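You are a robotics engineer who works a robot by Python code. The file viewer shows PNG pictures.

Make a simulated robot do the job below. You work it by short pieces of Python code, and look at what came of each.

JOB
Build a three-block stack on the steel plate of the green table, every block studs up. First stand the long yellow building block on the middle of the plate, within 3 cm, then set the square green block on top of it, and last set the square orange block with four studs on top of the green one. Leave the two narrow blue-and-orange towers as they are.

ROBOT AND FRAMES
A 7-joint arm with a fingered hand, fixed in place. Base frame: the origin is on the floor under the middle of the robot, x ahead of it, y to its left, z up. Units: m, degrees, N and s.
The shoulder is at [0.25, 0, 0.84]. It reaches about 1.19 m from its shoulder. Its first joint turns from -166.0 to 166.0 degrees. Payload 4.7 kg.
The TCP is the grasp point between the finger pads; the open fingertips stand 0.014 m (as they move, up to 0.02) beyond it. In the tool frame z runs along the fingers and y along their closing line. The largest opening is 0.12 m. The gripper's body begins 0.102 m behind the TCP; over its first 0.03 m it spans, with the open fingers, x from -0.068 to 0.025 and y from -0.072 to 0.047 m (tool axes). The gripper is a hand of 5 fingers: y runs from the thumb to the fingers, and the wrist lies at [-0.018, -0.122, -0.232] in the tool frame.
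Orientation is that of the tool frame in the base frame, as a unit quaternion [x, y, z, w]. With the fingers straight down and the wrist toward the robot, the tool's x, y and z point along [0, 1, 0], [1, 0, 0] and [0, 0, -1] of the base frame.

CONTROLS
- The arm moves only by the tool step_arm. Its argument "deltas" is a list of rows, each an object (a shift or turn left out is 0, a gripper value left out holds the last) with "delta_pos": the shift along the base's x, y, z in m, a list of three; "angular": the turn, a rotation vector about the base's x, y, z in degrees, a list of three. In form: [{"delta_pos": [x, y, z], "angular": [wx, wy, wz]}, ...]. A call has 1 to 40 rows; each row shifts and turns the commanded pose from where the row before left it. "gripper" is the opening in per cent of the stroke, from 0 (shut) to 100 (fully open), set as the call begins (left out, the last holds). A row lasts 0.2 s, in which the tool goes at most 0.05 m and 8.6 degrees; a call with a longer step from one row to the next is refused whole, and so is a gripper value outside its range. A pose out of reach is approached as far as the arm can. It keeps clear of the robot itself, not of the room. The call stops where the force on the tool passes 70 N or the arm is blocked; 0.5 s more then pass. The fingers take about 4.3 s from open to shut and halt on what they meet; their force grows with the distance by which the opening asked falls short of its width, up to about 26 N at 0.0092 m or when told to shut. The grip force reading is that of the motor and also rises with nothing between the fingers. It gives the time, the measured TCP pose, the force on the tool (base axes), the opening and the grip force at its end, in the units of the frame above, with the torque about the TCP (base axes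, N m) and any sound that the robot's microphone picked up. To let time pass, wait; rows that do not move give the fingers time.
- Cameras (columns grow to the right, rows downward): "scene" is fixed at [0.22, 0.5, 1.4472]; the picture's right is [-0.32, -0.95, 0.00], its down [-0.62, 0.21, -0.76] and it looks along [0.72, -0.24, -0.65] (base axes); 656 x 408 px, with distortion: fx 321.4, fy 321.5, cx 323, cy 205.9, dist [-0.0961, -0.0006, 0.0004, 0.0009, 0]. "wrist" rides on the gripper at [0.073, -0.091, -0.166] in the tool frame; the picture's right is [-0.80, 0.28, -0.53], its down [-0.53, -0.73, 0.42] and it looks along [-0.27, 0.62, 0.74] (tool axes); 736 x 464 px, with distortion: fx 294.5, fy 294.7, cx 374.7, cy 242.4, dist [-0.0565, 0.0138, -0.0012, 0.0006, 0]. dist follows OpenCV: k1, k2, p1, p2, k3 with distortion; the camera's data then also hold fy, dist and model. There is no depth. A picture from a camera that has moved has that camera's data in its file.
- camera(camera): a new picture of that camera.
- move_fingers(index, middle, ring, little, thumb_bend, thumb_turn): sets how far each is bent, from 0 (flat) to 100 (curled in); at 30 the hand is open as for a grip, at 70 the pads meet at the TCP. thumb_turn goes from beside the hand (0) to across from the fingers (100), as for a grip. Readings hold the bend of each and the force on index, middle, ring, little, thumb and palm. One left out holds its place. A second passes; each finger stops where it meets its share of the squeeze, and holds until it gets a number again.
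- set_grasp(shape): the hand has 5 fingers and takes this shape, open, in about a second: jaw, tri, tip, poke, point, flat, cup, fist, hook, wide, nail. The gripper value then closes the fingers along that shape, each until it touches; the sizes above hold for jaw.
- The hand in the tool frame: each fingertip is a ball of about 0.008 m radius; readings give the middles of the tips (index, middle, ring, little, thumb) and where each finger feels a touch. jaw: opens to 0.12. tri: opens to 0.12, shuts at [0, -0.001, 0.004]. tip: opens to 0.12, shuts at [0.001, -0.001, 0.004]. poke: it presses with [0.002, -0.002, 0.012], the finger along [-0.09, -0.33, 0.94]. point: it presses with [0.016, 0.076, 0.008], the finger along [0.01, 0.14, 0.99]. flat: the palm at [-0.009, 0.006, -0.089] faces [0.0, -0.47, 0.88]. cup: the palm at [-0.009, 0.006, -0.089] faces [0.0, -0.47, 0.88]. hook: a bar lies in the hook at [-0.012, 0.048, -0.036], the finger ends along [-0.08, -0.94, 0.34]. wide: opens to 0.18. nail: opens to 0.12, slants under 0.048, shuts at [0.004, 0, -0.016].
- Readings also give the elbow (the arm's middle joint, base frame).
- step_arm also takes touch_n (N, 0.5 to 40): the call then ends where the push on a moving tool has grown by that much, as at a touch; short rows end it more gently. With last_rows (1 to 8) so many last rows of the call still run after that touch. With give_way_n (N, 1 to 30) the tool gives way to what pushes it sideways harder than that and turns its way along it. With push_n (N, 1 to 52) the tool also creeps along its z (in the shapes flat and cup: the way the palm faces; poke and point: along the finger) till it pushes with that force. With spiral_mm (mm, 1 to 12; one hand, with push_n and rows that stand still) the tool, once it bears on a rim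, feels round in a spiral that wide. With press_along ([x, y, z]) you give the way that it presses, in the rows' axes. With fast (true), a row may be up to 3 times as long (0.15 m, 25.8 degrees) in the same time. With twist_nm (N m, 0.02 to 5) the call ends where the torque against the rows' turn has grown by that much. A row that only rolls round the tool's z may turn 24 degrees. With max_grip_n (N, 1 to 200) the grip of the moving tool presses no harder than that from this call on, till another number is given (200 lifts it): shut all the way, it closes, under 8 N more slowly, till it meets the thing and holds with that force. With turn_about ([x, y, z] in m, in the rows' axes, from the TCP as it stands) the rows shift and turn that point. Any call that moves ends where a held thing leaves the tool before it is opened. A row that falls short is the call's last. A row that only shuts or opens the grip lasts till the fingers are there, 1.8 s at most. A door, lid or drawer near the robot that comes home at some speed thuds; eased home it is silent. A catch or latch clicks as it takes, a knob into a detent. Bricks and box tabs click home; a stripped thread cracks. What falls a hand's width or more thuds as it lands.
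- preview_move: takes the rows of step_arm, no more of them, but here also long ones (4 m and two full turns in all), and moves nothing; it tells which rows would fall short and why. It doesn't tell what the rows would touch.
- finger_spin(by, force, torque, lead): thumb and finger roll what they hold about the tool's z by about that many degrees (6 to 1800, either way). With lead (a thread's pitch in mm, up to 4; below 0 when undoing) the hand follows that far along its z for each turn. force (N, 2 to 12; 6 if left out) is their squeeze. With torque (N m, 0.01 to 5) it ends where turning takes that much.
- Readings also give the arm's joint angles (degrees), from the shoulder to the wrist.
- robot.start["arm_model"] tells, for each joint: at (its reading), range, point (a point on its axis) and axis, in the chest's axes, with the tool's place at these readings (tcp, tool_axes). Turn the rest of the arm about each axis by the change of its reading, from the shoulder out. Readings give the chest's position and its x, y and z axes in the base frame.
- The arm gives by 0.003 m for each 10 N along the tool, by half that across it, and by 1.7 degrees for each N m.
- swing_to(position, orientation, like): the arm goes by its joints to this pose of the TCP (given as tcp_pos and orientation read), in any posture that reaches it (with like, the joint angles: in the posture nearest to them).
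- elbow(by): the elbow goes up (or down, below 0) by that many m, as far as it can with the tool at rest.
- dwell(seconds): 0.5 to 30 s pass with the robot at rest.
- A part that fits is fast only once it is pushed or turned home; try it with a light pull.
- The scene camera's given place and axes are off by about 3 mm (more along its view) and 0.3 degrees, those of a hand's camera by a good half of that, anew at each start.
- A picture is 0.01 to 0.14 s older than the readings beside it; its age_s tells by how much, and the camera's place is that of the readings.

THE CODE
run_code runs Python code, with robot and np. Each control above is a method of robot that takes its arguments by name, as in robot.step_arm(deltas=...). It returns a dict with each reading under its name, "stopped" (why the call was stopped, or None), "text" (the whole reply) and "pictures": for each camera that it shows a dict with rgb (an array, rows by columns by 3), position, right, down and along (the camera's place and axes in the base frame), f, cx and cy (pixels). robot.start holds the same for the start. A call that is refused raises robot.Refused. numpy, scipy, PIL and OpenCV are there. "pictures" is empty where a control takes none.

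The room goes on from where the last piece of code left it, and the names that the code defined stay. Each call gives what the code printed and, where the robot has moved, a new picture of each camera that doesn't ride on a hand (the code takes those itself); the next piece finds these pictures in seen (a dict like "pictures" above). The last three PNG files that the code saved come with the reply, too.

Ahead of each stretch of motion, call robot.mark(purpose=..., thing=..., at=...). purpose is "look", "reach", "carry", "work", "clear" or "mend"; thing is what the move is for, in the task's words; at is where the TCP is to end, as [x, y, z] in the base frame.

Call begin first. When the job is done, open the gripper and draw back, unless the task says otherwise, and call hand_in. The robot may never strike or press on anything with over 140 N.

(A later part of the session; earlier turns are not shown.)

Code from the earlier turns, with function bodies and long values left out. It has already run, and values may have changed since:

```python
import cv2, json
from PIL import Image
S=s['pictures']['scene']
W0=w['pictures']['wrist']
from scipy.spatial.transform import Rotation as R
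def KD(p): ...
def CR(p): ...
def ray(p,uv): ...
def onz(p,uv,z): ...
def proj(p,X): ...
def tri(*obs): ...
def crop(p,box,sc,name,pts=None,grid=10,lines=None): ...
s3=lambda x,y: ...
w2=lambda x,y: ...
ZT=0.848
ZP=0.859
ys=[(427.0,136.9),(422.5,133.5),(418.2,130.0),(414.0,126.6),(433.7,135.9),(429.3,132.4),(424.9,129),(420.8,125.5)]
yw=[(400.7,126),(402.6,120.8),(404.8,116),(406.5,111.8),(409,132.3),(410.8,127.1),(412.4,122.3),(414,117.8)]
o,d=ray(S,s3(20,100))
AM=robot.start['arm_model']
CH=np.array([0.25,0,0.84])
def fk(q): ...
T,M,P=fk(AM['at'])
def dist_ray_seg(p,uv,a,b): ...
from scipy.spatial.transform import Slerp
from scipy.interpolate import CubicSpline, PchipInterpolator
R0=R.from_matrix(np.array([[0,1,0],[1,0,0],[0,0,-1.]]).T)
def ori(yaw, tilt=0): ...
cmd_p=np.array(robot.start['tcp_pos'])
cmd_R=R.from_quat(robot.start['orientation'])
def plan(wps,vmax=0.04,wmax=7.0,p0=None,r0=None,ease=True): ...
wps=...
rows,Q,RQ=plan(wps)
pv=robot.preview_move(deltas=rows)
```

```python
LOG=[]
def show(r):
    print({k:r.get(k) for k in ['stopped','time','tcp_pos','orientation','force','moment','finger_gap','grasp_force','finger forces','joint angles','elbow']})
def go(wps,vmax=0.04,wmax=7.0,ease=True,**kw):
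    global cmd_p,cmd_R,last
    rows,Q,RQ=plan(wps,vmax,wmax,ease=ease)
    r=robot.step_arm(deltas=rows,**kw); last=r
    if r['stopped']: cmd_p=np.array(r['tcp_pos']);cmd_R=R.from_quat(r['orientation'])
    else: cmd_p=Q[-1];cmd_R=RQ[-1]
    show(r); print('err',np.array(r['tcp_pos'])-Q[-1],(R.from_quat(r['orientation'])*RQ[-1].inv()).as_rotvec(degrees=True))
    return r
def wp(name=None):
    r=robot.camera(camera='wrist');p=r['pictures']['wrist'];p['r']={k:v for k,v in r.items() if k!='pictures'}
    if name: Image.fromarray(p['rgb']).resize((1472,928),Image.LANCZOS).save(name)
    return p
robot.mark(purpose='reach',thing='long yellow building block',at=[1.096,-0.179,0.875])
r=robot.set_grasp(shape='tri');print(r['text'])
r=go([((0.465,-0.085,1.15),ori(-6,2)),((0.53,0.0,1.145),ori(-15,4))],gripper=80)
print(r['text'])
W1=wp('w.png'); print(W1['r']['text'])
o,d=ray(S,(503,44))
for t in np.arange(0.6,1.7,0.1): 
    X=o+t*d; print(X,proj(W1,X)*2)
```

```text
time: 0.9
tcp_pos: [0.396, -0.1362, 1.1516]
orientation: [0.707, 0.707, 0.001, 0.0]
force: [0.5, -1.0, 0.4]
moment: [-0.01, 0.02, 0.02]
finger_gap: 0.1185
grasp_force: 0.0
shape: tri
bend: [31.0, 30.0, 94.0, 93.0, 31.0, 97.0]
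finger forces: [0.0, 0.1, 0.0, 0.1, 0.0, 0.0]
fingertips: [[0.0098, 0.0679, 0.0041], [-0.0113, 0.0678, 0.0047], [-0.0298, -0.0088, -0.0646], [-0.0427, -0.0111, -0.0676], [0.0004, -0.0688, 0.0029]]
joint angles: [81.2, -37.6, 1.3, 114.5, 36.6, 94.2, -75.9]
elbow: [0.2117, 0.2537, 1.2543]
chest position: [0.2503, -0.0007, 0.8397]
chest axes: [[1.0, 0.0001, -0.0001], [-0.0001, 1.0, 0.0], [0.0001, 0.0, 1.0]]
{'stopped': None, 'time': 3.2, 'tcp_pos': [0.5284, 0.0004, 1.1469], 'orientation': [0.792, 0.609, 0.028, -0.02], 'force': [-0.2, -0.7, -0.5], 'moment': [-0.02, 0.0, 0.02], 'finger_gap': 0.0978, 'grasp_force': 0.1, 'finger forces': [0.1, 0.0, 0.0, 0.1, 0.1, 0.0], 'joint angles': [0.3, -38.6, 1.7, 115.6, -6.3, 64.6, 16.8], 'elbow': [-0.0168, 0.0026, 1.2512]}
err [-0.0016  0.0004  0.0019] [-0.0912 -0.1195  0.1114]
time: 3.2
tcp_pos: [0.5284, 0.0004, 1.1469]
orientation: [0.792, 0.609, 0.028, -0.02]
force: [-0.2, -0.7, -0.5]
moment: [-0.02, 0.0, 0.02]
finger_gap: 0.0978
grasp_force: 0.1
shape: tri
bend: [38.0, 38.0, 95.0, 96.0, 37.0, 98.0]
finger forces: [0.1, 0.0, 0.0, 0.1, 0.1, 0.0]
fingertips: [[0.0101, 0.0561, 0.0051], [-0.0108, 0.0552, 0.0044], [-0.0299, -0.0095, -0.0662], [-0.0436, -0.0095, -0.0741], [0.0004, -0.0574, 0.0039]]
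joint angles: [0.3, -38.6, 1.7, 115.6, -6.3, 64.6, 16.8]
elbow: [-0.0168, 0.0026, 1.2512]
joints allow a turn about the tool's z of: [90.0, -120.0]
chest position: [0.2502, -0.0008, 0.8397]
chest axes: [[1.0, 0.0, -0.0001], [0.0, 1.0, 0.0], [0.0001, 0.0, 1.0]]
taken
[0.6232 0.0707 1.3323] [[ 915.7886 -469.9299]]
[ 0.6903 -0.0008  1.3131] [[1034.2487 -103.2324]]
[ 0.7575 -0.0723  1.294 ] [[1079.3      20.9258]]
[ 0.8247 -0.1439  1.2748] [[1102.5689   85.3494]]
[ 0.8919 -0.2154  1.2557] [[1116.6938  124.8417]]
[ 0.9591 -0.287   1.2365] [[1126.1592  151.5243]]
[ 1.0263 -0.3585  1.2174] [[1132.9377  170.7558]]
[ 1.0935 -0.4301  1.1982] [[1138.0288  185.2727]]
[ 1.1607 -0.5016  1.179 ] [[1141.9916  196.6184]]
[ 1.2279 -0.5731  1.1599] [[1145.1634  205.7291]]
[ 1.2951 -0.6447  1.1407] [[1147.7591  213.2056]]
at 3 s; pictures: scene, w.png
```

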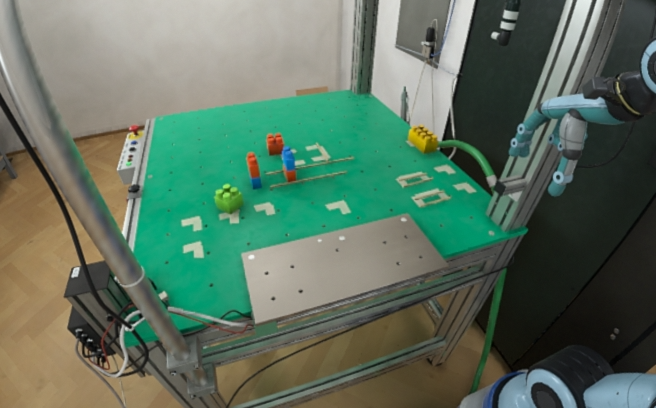

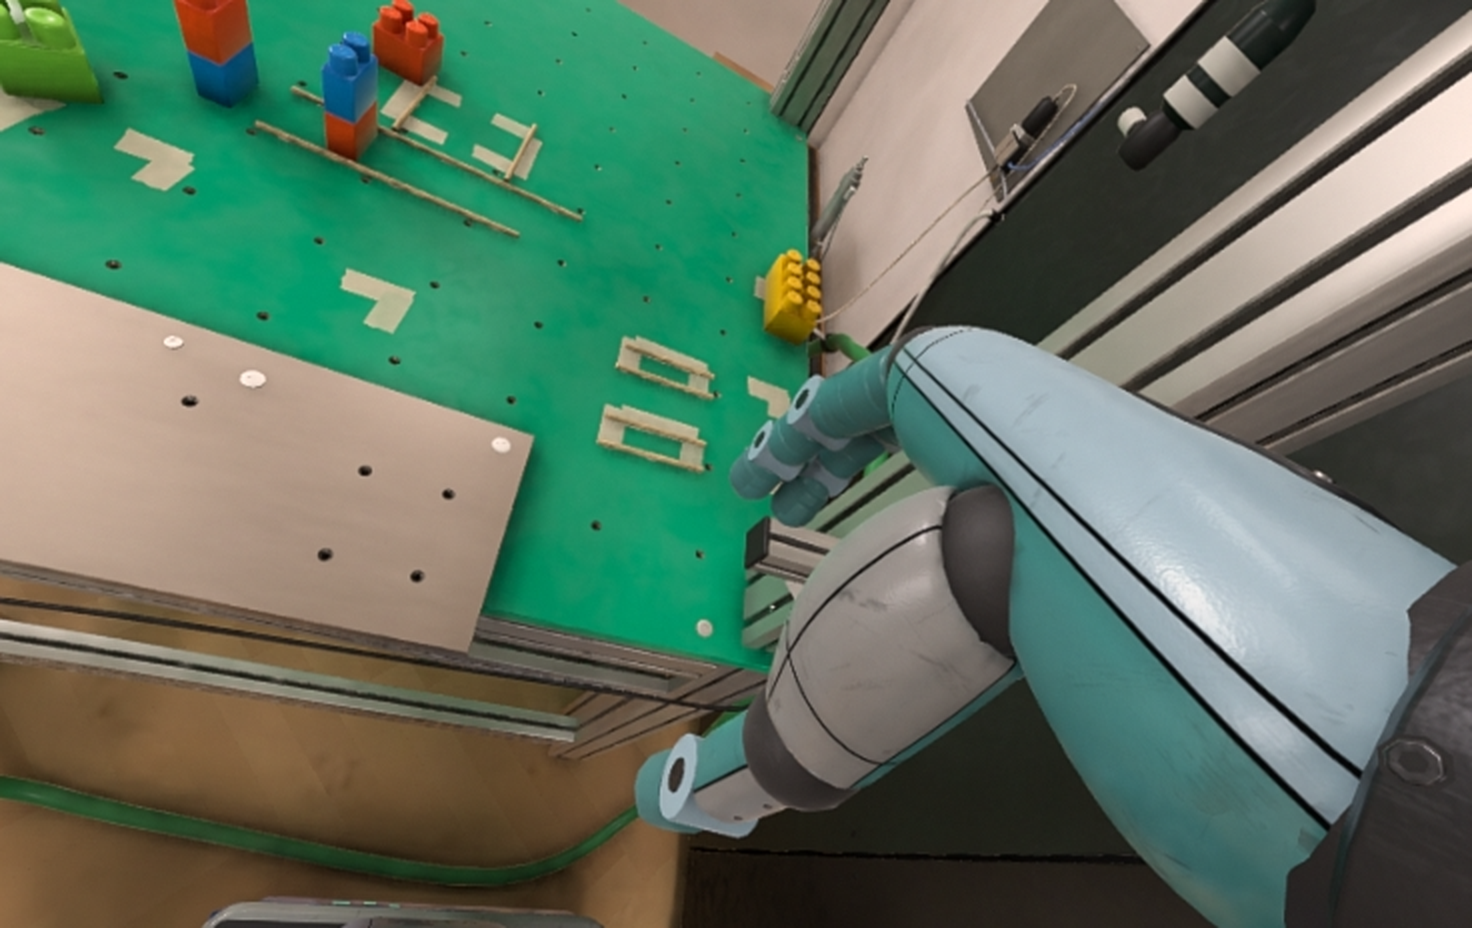

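```python
print('tool',tri((S,(503,44)),(W1,w2(1130,162))))
print('hose',tri((S,(439,144)),(W1,w2(830,342))))
wps=[((0.70,0.045,1.135),ori(-42,10)),((0.92,-0.04,1.085),ori(-72,17)),((1.085,-0.172,0.97),ori(-88.3,20))]
rows,Q,RQ=plan(wps);print(robot.preview_move(deltas=rows)['text'])
r=go(wps,gripper=72)
print(fk(r['joint angles'])[2])
W2=wp('w.png')
S2=robot.camera(camera='scene')['pictures']['scene']
crop(S2,(350,0,656,300),4,'a.png',grid=20)
```

```text
tool (array([ 0.9912, -0.3211,  1.2273]), [np.float64(6.175716212280442e-05), np.float64(6.175716212260863e-05)])
hose (array([ 1.1163, -0.2819,  0.8185]), [np.float64(0.0034138692069679752), np.float64(0.0034138692069676712)])
every row is in reach
fingertips at the last pose, as now bent (base frame): [[1.098, -0.227, 0.97], [1.078, -0.228, 0.963], [1.034, -0.164, 1.023], [1.019, -0.164, 1.026], [1.085, -0.115, 0.967]]
{'stopped': None, 'time': 7.6, 'tcp_pos': [1.0843, -0.1734, 0.9729], 'orientation': [0.985, 0.013, 0.172, -0.006], 'force': [0.4, -0.1, 0.4], 'moment': [0.02, 0.04, 0.02], 'finger_gap': 0.0897, 'grasp_force': 0.1, 'finger forces': [0.0, 0.0, 0.0, 0.1, 0.1, 0.0], 'joint angles': [4.3, 29.3, 9.3, 61.1, -39.4, 63.1, 103.8], 'elbow': [0.5512, -0.0213, 1.2191]}
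err [-0.0007 -0.0014  0.0029] [ 0.4156  0.196  -0.1135]
[[ 0.2499  0.      0.6801]
 [ 0.2499  0.      0.8401]
 [ 0.3689 -0.0089  1.0527]
 [ 0.5537 -0.0228  1.2167]
 [ 0.6969 -0.0335  1.2353]
 [ 0.9859 -0.0553  1.1858]
 [ 1.006  -0.0965  1.1328]]
at 8 s; pictures: scene, w.png, a.png
```

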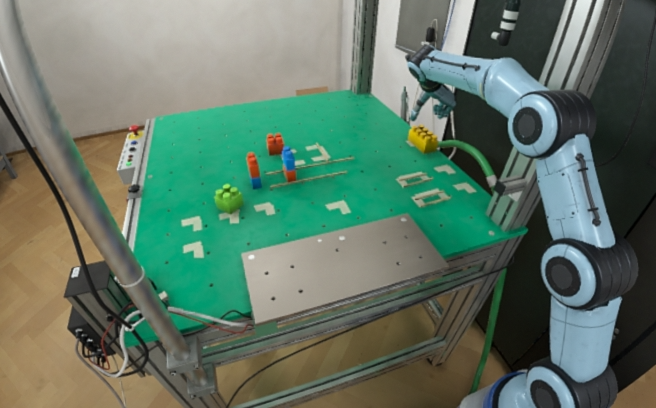

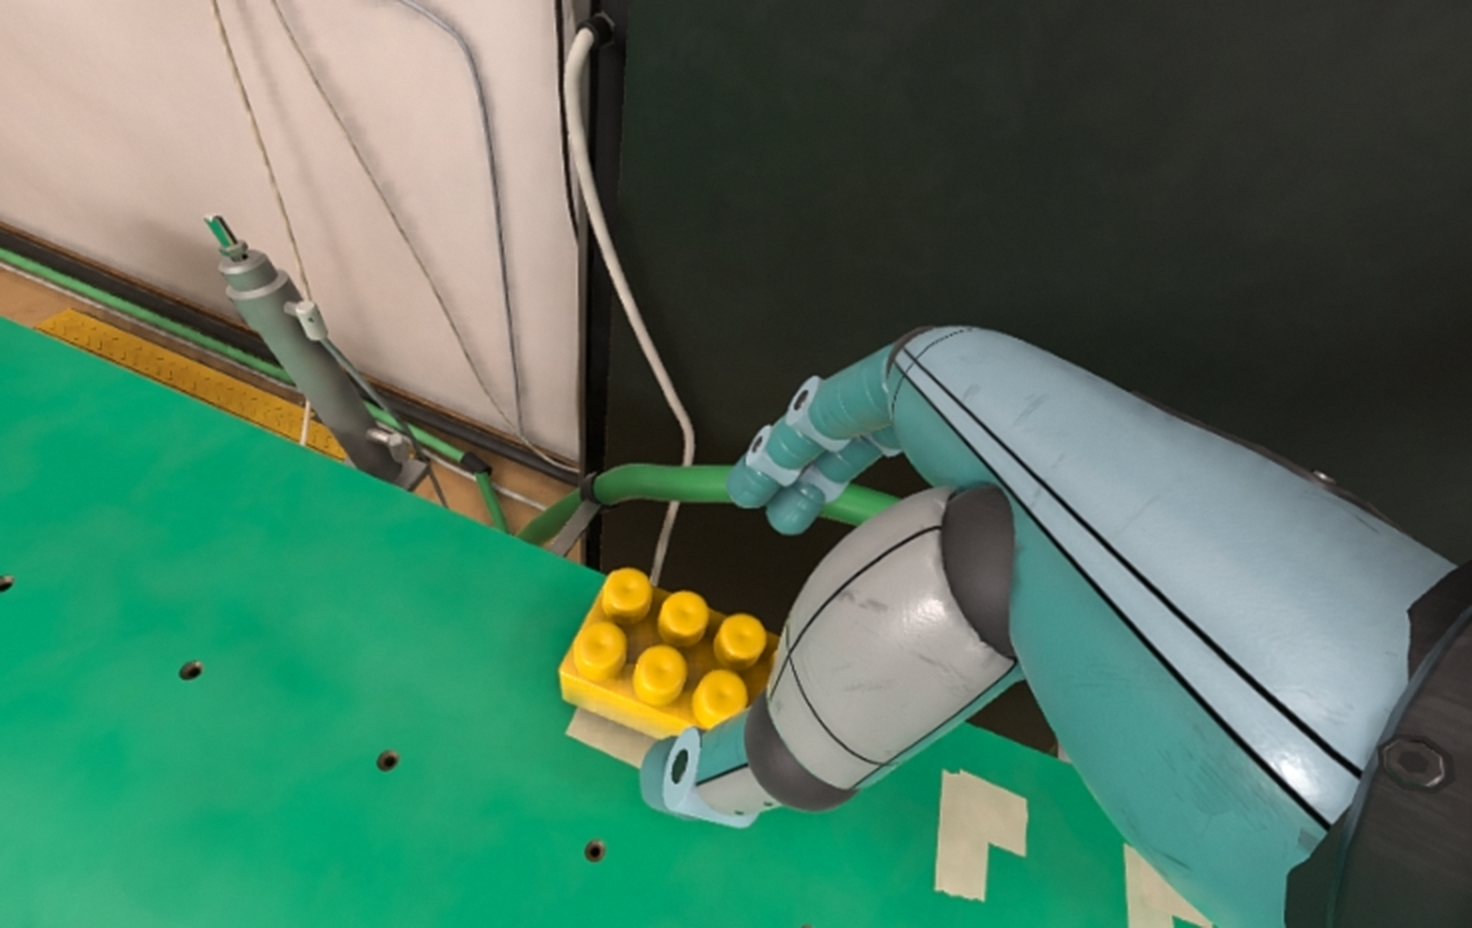

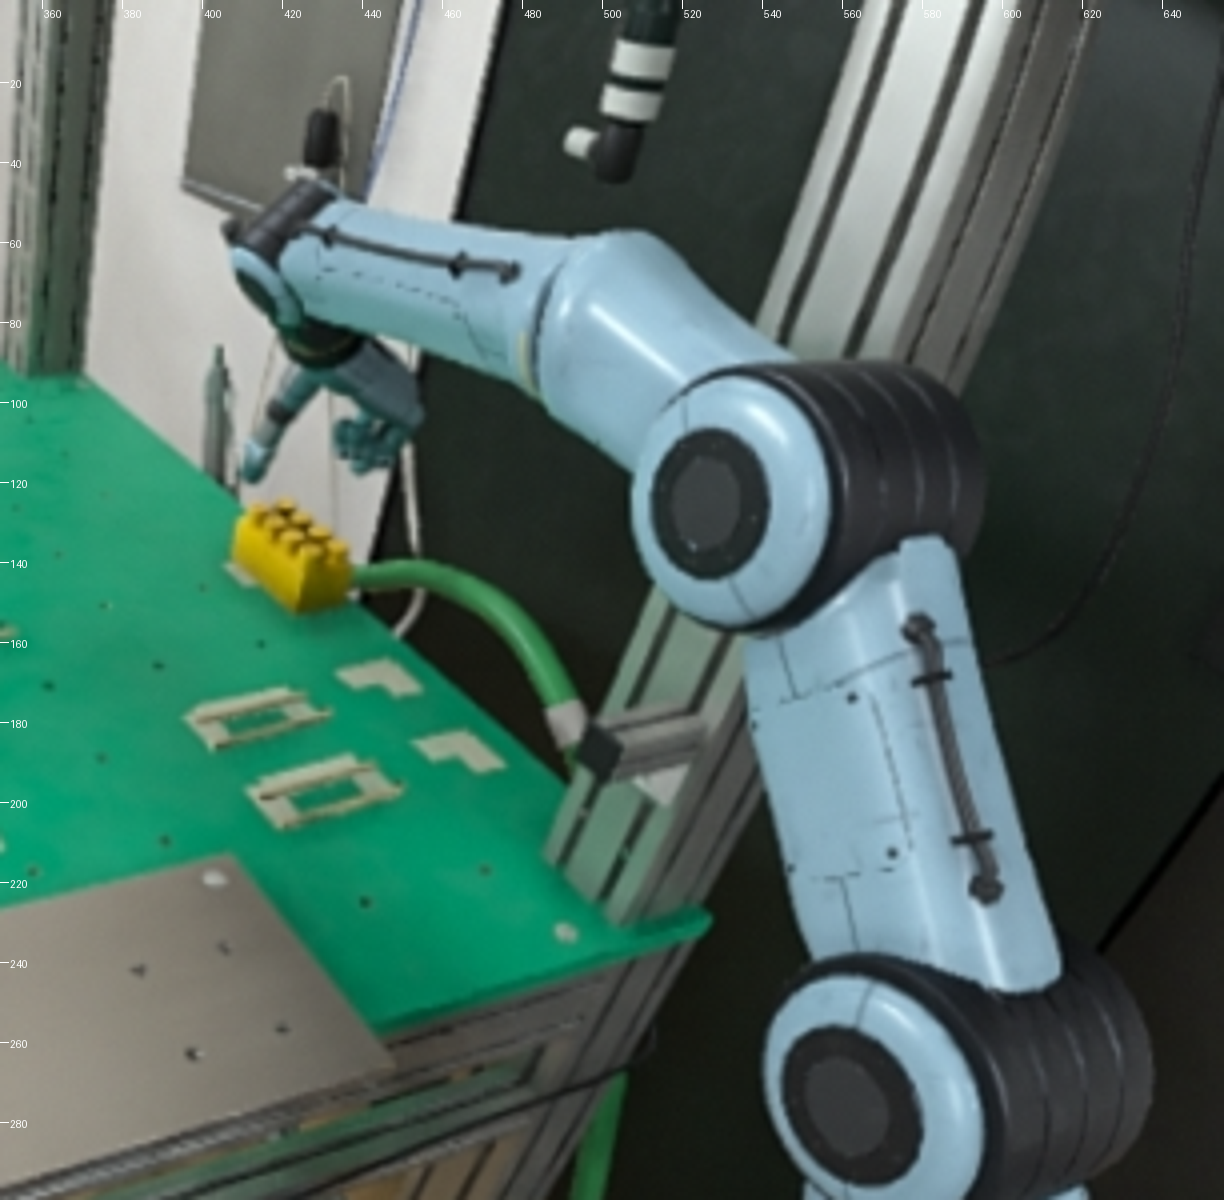

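```python
crop(W2,(270,270,400,390),9,'a.png'); crop(W1,(370,115,425,180),16,'b.png')
print('hose clamp',tri((W2,w2(597,488)),(W1,w2(830,342))))
```

```text
hose clamp (array([ 1.2183, -0.3424,  0.7376]), [np.float64(0.0025219545872760102), np.float64(0.0025219545872759313)])
at 8 s; pictures: a.png, b.png
```

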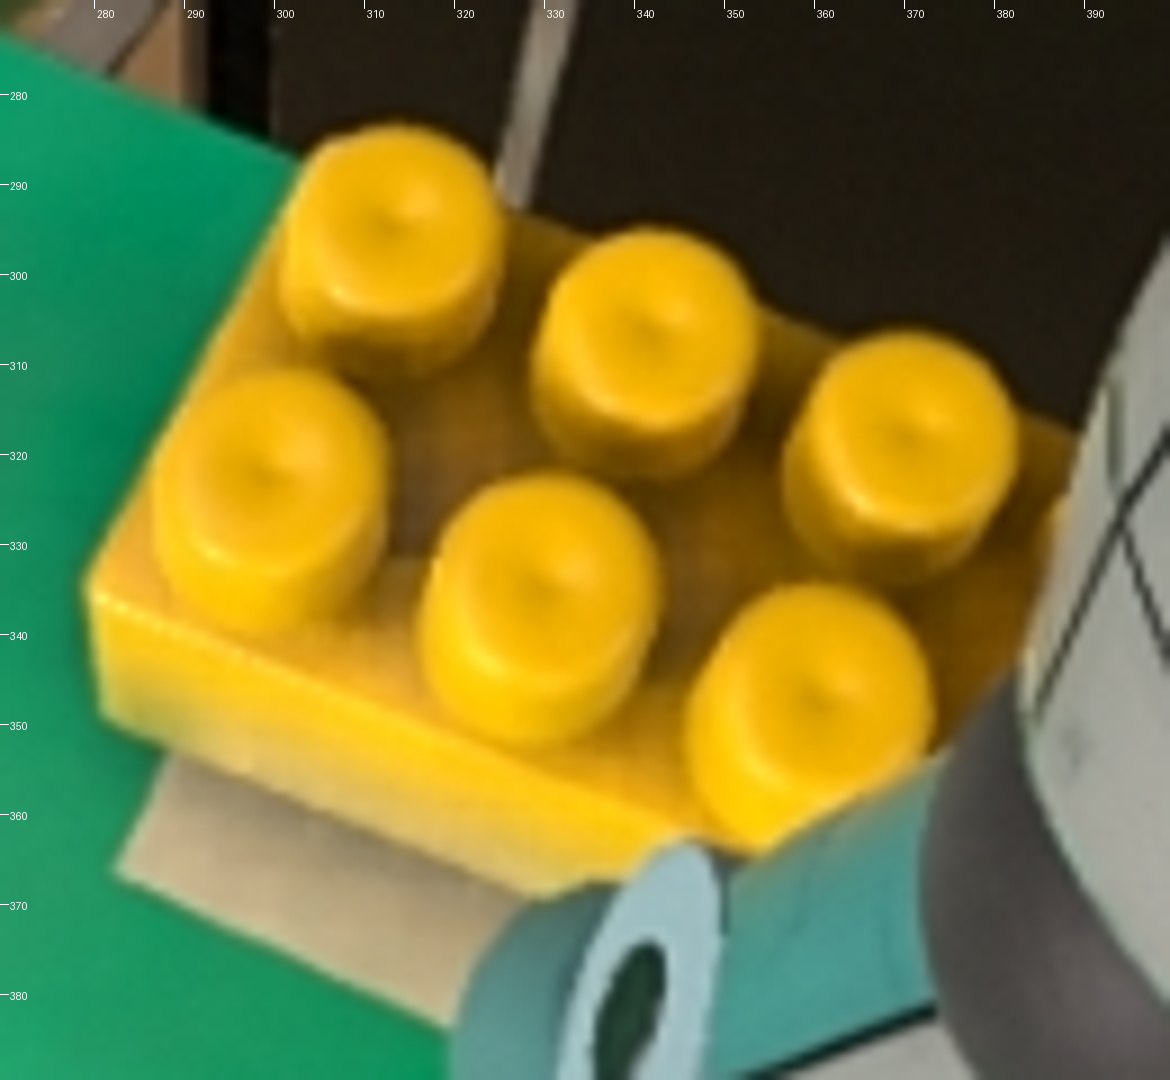

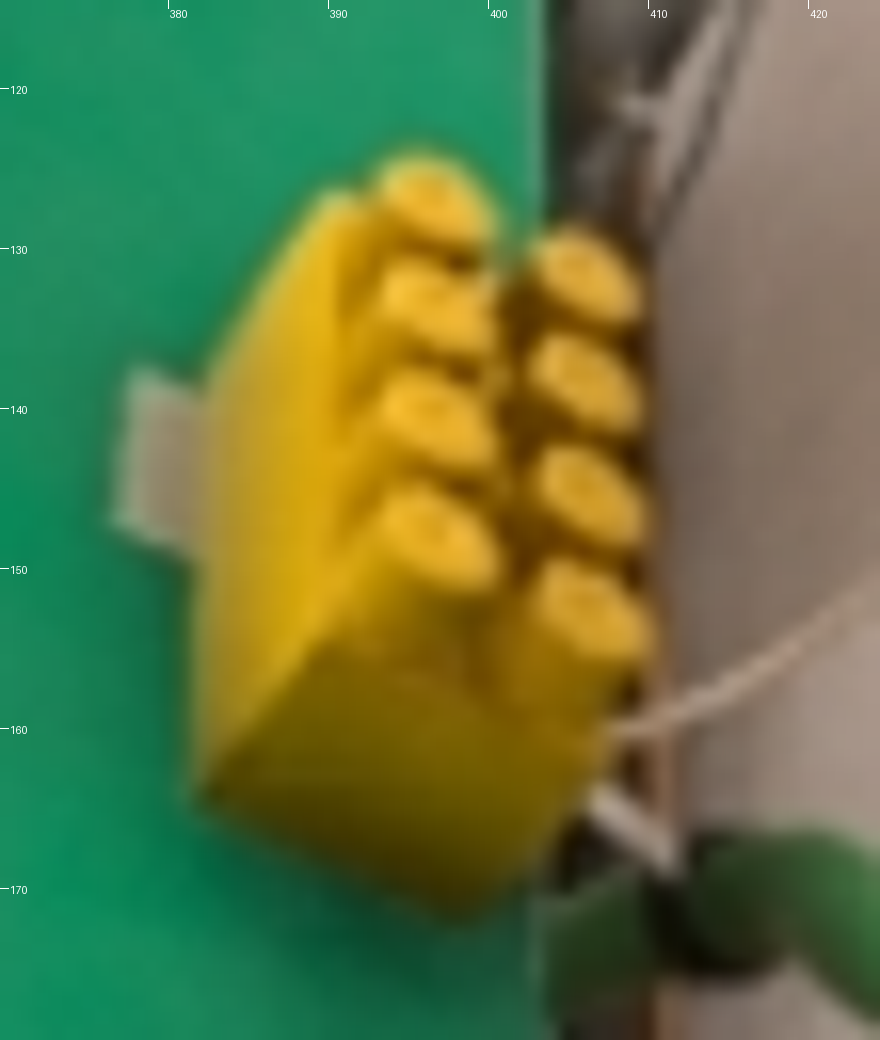

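```python
def cp(box,sc): return lambda x,y:(x/sc-.5+box[0],y/sc-.5+box[1])
a=cp((270,270),9);b=cp((370,115),16)
Y2=[a(395,222),a(650,330),a(912,433),a(272,472),a(548,585),a(818,700)]
Y1=[b(585,275),b(587,383),b(590,495),b(435,200),b(438,308),b(438,420)]
YS=[ys[7],ys[6],ys[5],ys[3],ys[2],ys[1]]
for u,v,s_ in zip(Y2,Y1,YS): print(*tri((W2,u),(W1,v)),tri((W2,u),(S,s_))[0])
print('top corner',tri((W2,a(84,592)),(W1,b(325,190))))
print('bot corner',tri((W2,a(102,722)),(W1,b(203,385))))
print([onz(W2,w2(*q),ZT) for q in [(190,669),(387,760),(595,850)]],[onz(W1,w2(*q),ZT) for q in [(726,280),(722,332),(646,298),(538,324)]])
```

```text
[ 1.1308 -0.1944  0.9074] [np.float64(0.0014220632090483664), np.float64(0.0014220632090482341)] [ 1.1321 -0.192   0.9079]
[ 1.1032 -0.1945  0.9069] [np.float64(0.0012810268582915758), np.float64(0.001281026858291563)] [ 1.1045 -0.1921  0.9074]
[ 1.0752 -0.1949  0.907 ] [np.float64(0.001410255835073783), np.float64(0.001410255835073882)] [ 1.0766 -0.1925  0.9078]
[ 1.1304 -0.1658  0.9073] [np.float64(0.0020323312605992497), np.float64(0.0020323312605992723)] [ 1.1322 -0.1638  0.9071]
[ 1.1024 -0.1663  0.9074] [np.float64(0.0017726304662116622), np.float64(0.0017726304662115827)] [ 1.1041 -0.1641  0.9074]
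[ 1.075  -0.1664  0.907 ] [np.float64(0.0014790848902566426), np.float64(0.0014790848902566725)] [ 1.0766 -0.1643  0.9074]
top corner (array([ 1.1437, -0.1536,  0.8914]), [np.float64(0.0018282028110025669), np.float64(0.0018282028110026083)])
bot corner (array([ 1.1435, -0.1543,  0.8469]), [np.float64(0.0011300324455867272), np.float64(0.0011300324455867363)])
[array([ 1.3016, -0.1024,  0.848 ]), array([ 1.2004, -0.1021,  0.848 ]), array([ 1.0995, -0.1024,  0.848 ])] [array([ 1.0996, -0.0956,  0.848 ]), array([ 1.0018, -0.0982,  0.848 ]), array([1.0043, 0.0008, 0.848 ]), array([0.9034, 0.1014, 0.848 ])]
at 8 s; pictures: none, as the robot has not moved
```

```python
W2b=wp();print(W2b['position'],W2['position'],W2b['r']['tcp_pos'])
g=lambda p:cv2.cvtColor(p['rgb'][270:360,260:370],cv2.COLOR_RGB2GRAY).astype(np.float32)
print(cv2.phaseCorrelate(g(W2),g(W2b)))
RY=ori(-89.2,20)
r=go([((1.090,-0.179,0.925),RY),((1.090,-0.179,0.872),RY)],vmax=0.025)
W3=wp('w.png')
if not r['stopped'] and max(r['finger forces'])<1:
    r=robot.step_arm(deltas=[{}],gripper=0,max_grip_n=18);print(r['text'])
    W4=wp('w2.png')
```

```text
Traceback (most recent call last):
  File "code10", line 2, in <module>
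    W2b=wp();print(W2b['position'],W2['position'],W2b['r']['tcp_pos'])
                                                  ~~~~~~~~^^^^^^^^^^^
KeyError: 'tcp_pos'
at 8 s; pictures: none, as the robot has not moved
```

```python
print(W2b['position'],W2['position'])
g=lambda p:cv2.cvtColor(p['rgb'][270:360,260:370],cv2.COLOR_RGB2GRAY).astype(np.float32)
print(cv2.phaseCorrelate(g(W2),g(W2b)))
def wp(name=None):
    r=robot.camera(camera='wrist');p=r['pictures']['wrist'];p['r']={k:v for k,v in last.items() if k!='pictures'}
    if name: Image.fromarray(p['rgb']).resize((1472,928),Image.LANCZOS).save(name)
    return p
RY=ori(-89.2,20)
robot.mark(purpose='reach',thing='long yellow building block',at=[1.090,-0.179,0.872])
r=go([((1.090,-0.179,0.925),RY),((1.090,-0.179,0.872),RY)],vmax=0.025)
W3=wp('w.png')
if not r['stopped'] and max(r['finger forces'])<1:
    last=r=robot.step_arm(deltas=[{'delta_pos':[0,0,0]}],gripper=0,max_grip_n=18);print(r['text'])
    W4=wp('w2.png')
```

```text
[ 1.0929 -0.0847  1.1539] [ 1.0929 -0.0847  1.1539]
((0.01159180774322266, -0.021745380871827535), 0.9915222129115352)
{'stopped': None, 'time': 9.3, 'tcp_pos': [1.0918, -0.1798, 0.8869], 'orientation': [0.986, 0.009, 0.165, 0.005], 'force': [1.9, -2.4, 20.4], 'moment': [-0.44, 0.97, 0.13], 'finger_gap': 0.0897, 'grasp_force': 0.0, 'finger forces': [0.0, 0.0, 20.6, 0.0, 0.1, 0.0], 'joint angles': [4.4, 30.6, 13.8, 63.9, -43.7, 57.8, 110.6], 'elbow': [0.5757, -0.0236, 1.193]}
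err [ 0.0018 -0.0008  0.0149] [-0.7505  0.9947  0.1164]
at 9 s; pictures: scene, w.png
```

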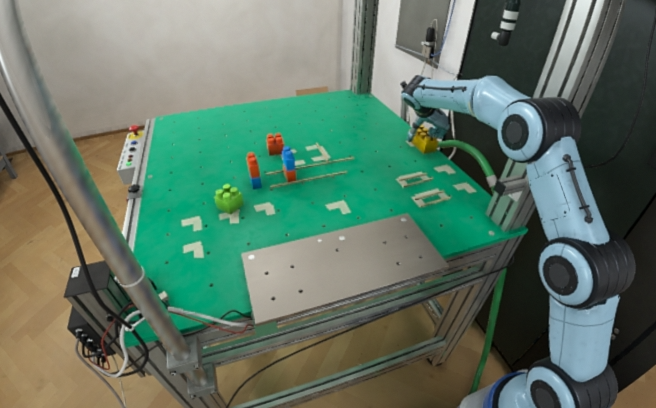

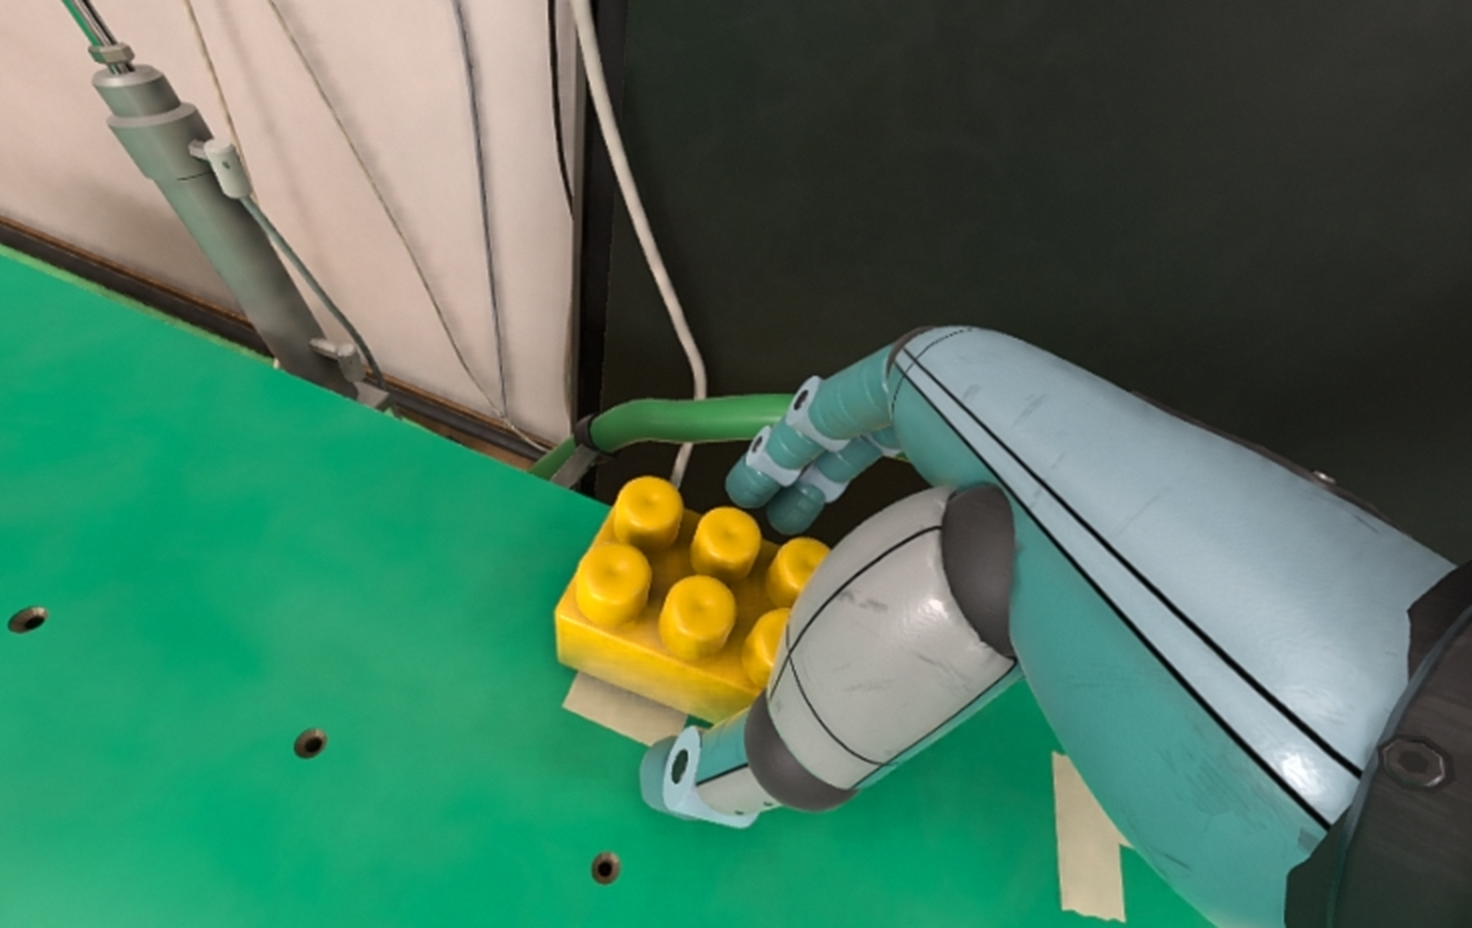

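```python
robot.mark(purpose='mend',thing='long yellow building block',at=[1.090,-0.179,0.879])
RY=ori(-89.2,5)
keys=[((1.090,-0.179,0.885),ori(-89.2,18)),((1.090,-0.179,0.885),ori(-89.2,12)),((1.090,-0.179,0.881),ori(-89.2,7)),((1.090,-0.179,0.877),RY)]
rows=[];p,rr=cmd_p,cmd_R
for q,rq in keys:
    rows.append({'delta_pos':(np.array(q)-p).tolist(),'angular':(rq*rr.inv()).as_rotvec(degrees=True).tolist()});p,rr=np.array(q),rq
last=r=robot.step_arm(deltas=rows);cmd_p,cmd_R=p,rr
print(r['text'])
W3=wp('w.png')
```

```text
time: 10.5
tcp_pos: [1.0904, -0.1784, 0.8795]
orientation: [0.999, 0.007, 0.045, -0.003]
force: [0.4, -0.7, 0.7]
moment: [0.04, 0.0, -0.01]
finger_gap: 0.0899
grasp_force: 0.0
shape: tri
bend: [41.0, 41.0, 95.0, 96.0, 39.0, 99.0]
finger forces: [0.0, 0.1, 0.0, 0.0, 0.0, 0.0]
fingertips: [[0.0105, 0.0515, 0.0054], [-0.0094, 0.0525, 0.0053], [-0.0297, -0.009, -0.0664], [-0.0436, -0.0095, -0.0741], [-0.0002, -0.0538, 0.0036]]
joint angles: [4.1, 40.9, 7.7, 52.7, -37.8, 73.9, 96.1]
elbow: [0.62, -0.0271, 1.1554]
joints allow a turn about the tool's z of: [30.0, -70.0]
chest position: [0.2503, -0.0008, 0.8397]
chest axes: [[1.0, 0.0001, -0.0002], [-0.0001, 1.0, 0.0], [0.0002, 0.0, 1.0]]
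at 10 s; pictures: scene, w.png
```

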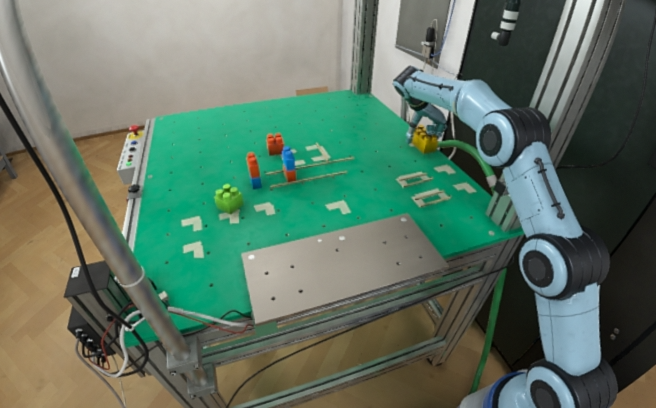

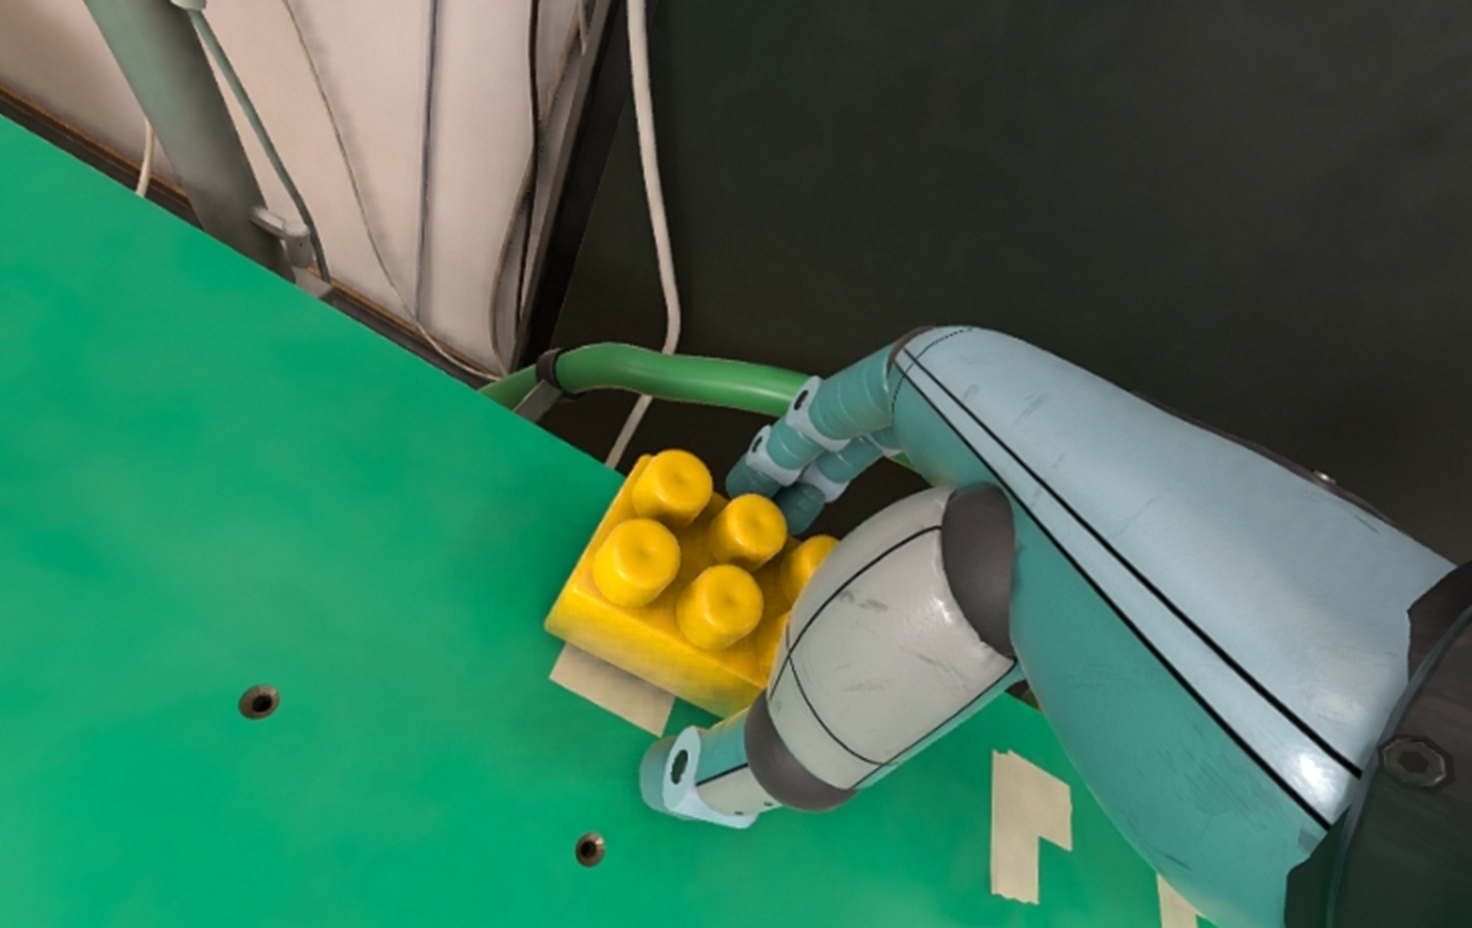

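```python
print([onz(W3,w2(*q),0.906) for q in [(682,477),(757,521),(649,551),(732,598)]])
robot.mark(purpose='reach',thing='long yellow building block',at=[1.090,-0.179,0.879])
last=r=robot.step_arm(deltas=[{'delta_pos':[0,0,0]}],gripper=0,max_grip_n=18);print(r['text'])
W4=wp('w2.png')
```

```text
[array([ 1.1314, -0.1963,  0.906 ]), array([ 1.1038, -0.1962,  0.906 ]), array([ 1.1303, -0.1682,  0.906 ]), array([ 1.1028, -0.1678,  0.906 ])]
time: 13.1
tcp_pos: [1.0903, -0.1785, 0.8791]
orientation: [0.999, 0.007, 0.045, -0.003]
force: [0.0, 0.8, 0.3]
mean force: [0.03, -0.04, -0.15]
moment: [0.01, 0.01, -0.01]
finger_gap: 0.0469
grasp_force: 18.1
shape: tri
bend: [56.0, 57.0, 99.0, 100.0, 54.0, 100.0]
finger forces: [9.2, 9.2, 0.0, 0.2, 18.4, 0.0]
fingertips: [[0.0105, 0.0289, 0.0055], [-0.0111, 0.0275, 0.0048], [-0.0296, -0.0077, -0.0727], [-0.0436, -0.0083, -0.0795], [0.0004, -0.0393, 0.003]]
touch: [[0.0099, 0.0227, 0.0051], [-0.0107, 0.0215, 0.0053], -, -, [-0.0002, -0.0332, 0.0021]]
joint angles: [4.2, 40.9, 7.7, 52.8, -37.8, 73.9, 96.1]
elbow: [0.6206, -0.0262, 1.1534]
joints allow a turn about the tool's z of: [30.0, -70.0]
chest position: [0.2503, -0.0008, 0.8397]
chest axes: [[1.0, 0.0, -0.0002], [0.0, 1.0, 0.0], [0.0002, 0.0, 1.0]]
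at 13 s; pictures: scene, w2.png
```

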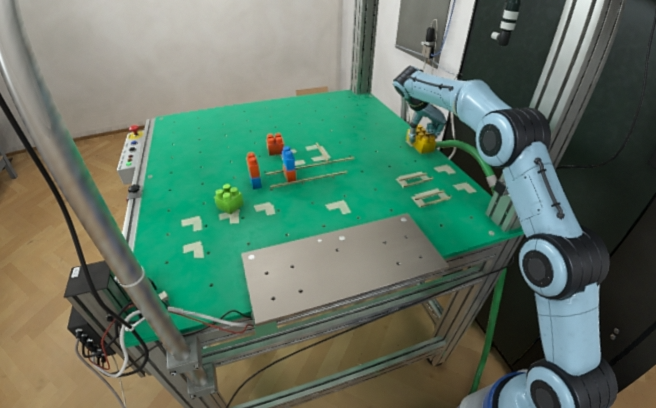

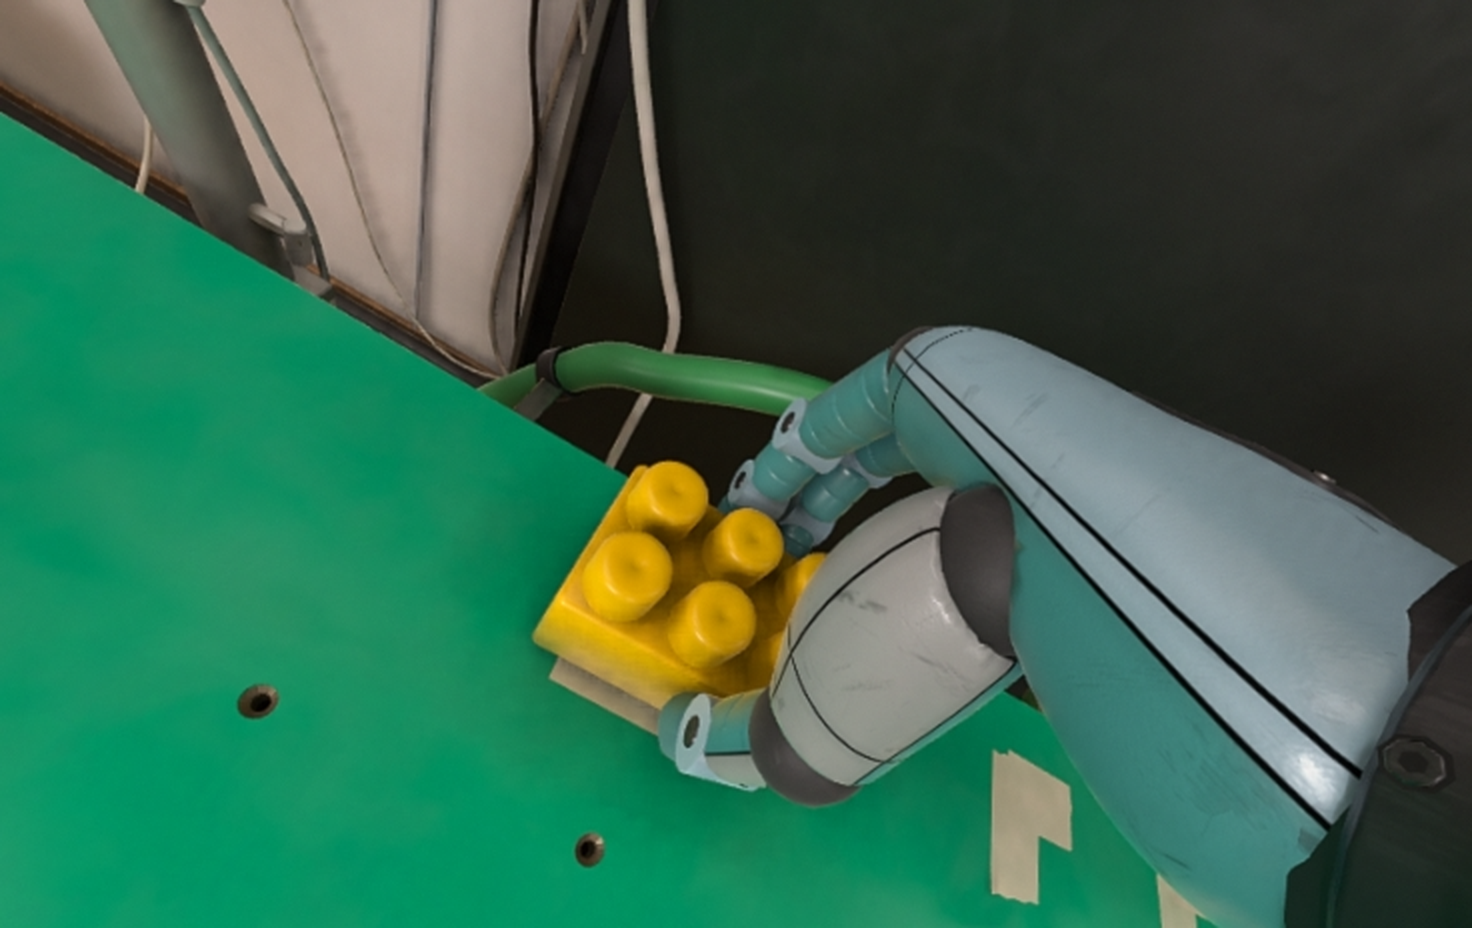

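```python
robot.mark(purpose='carry',thing='long yellow building block',at=[0.672,0.300,0.890])
RP=ori(0,5)
wps=[((1.087,-0.172,0.93),RY),((0.99,-0.03,0.995),ori(-65,5)),((0.78,0.22,0.99),ori(-18,5)),((0.675,0.298,0.94),RP),((0.672,0.300,0.902),RP)]
rows,Q,RQ=plan(wps);pv=robot.preview_move(deltas=rows)['text'];print(len(rows),pv)
if pv.startswith('every'):
    r=go(wps);print(r['text'])
    W5=wp('w.png')
```

```text
21 every row is in reach
fingertips at the last pose, as now bent (base frame): [[0.701, 0.311, 0.899], [0.7, 0.29, 0.897], [0.665, 0.265, 0.973], [0.665, 0.251, 0.98], [0.633, 0.302, 0.9]]
{'stopped': None, 'time': 17.8, 'tcp_pos': [0.6736, 0.3, 0.9053], 'orientation': [0.708, 0.705, 0.028, -0.031], 'force': [0.6, 0.4, 0.4], 'moment': [0.03, 0.0, 0.0], 'finger_gap': 0.0472, 'grasp_force': 18.0, 'finger forces': [9.1, 9.3, 0.1, 0.1, 18.5, 0.0], 'joint angles': [-41.4, -13.8, 18.8, 115.2, -38.2, 34.1, 70.4], 'elbow': [0.2511, 0.0038, 1.3162]}
err [0.0016 0.     0.0033] [-0.218   0.2535 -0.2322]
time: 17.8
tcp_pos: [0.6736, 0.3, 0.9053]
orientation: [0.708, 0.705, 0.028, -0.031]
force: [0.6, 0.4, 0.4]
moment: [0.03, 0.0, 0.0]
finger_gap: 0.0472
grasp_force: 18.0
shape: tri
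bend: [56.0, 57.0, 100.0, 100.0, 54.0, 100.0]
finger forces: [9.1, 9.3, 0.1, 0.1, 18.5, 0.0]
fingertips: [[0.0105, 0.0289, 0.0055], [-0.0099, 0.0281, 0.0049], [-0.0295, -0.0048, -0.0781], [-0.0439, -0.0073, -0.0841], [0.0004, -0.0393, 0.003]]
touch: [[0.0103, 0.023, 0.0047], [-0.0098, 0.0221, 0.0054], -, -, [-0.0001, -0.0325, 0.0033]]
joint angles: [-41.4, -13.8, 18.8, 115.2, -38.2, 34.1, 70.4]
elbow: [0.2511, 0.0038, 1.3162]
joints allow a turn about the tool's z of: [130.0, -10.0]
chest position: [0.2503, -0.0008, 0.8397]
chest axes: [[1.0, 0.0, -0.0001], [0.0, 1.0, -0.0001], [0.0001, 0.0001, 1.0]]
at 18 s; pictures: scene, w.png
```

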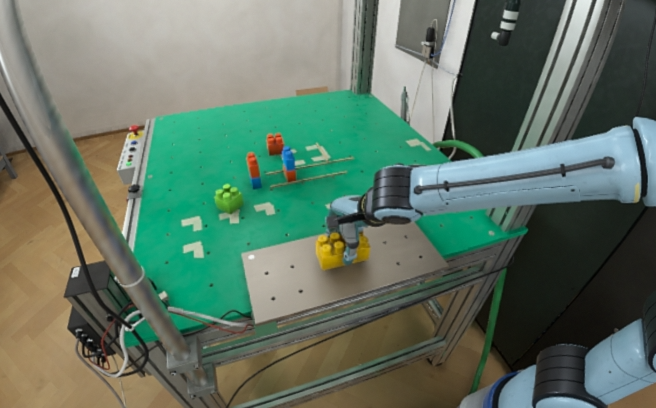

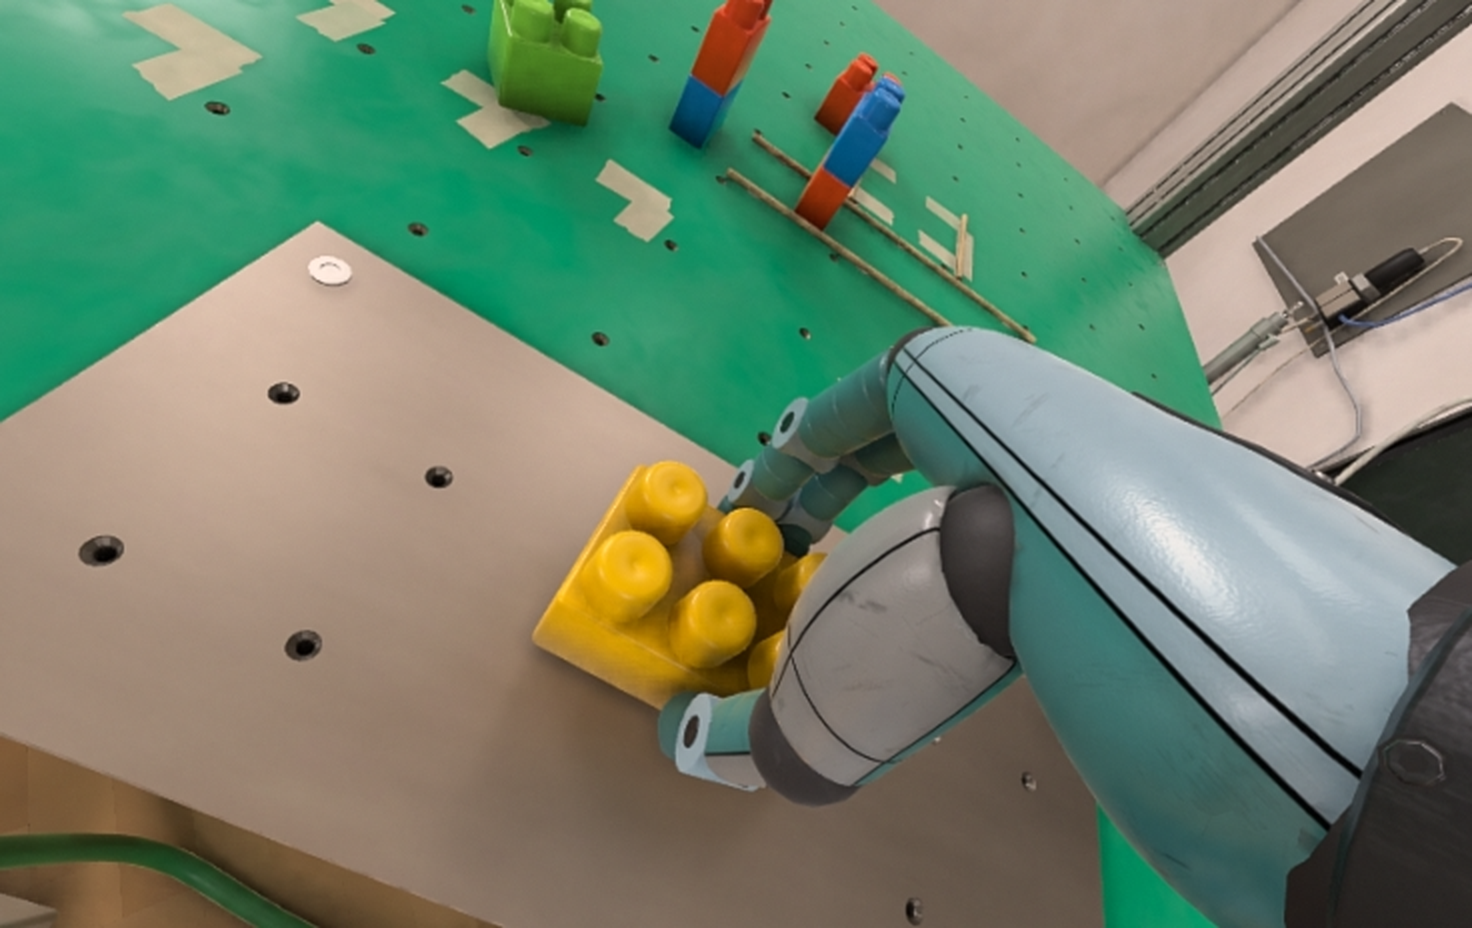

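```python
print([onz(W5,w2(*q),ZP) for q in [(318,222),(0,421),(0,737),(500,926),(1098,810),(1102,926)]])
last=r=robot.step_arm(deltas=[{'delta_pos':[0,0,-0.005]}]*2+[{'delta_pos':[0,0,-0.002]}]*7,touch_n=3);print(r['text'])
W6=wp('w.png')
```

```text
[array([0.7629, 0.5227, 0.859 ]), array([0.6343, 0.5235, 0.859 ]), array([0.5681, 0.458 , 0.859 ]), array([0.5685, 0.325 , 0.859 ]), array([0.688 , 0.0699, 0.859 ]), array([0.6369, 0.0721, 0.859 ])]
time: 19.5
tcp_pos: [0.6728, 0.3021, 0.8912]
orientation: [0.708, 0.705, 0.029, -0.03]
force: [-0.2, 0.6, 1.1]
moment: [-0.02, 0.01, -0.02]
finger_gap: 0.0474
grasp_force: 17.7
shape: tri
bend: [57.0, 57.0, 100.0, 100.0, 55.0, 100.0]
finger forces: [9.1, 9.3, 0.1, 0.0, 18.6, 0.1]
fingertips: [[0.0105, 0.0289, 0.0055], [-0.01, 0.0284, 0.0043], [-0.0295, -0.0048, -0.0781], [-0.0439, -0.0073, -0.0841], [-0.0001, -0.0395, 0.0035]]
touch: [[0.0111, 0.0222, 0.0047], [-0.0101, 0.0227, 0.0032], -, -, [0.0001, -0.0329, 0.0033]]
joint angles: [-41.4, -13.8, 20.1, 115.7, -40.0, 32.7, 72.6]
elbow: [0.2605, 0.0078, 1.3123]
joints allow a turn about the tool's z of: [130.0, -10.0]
chest position: [0.2503, -0.0008, 0.8397]
chest axes: [[1.0, 0.0, -0.0001], [0.0, 1.0, 0.0], [0.0001, 0.0, 1.0]]
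stopped in row 6: the force on the tool changed by as much as was asked; the commanded pose now lies on the row's line, as far along as the tool got
at 20 s; pictures: scene, w.png
```

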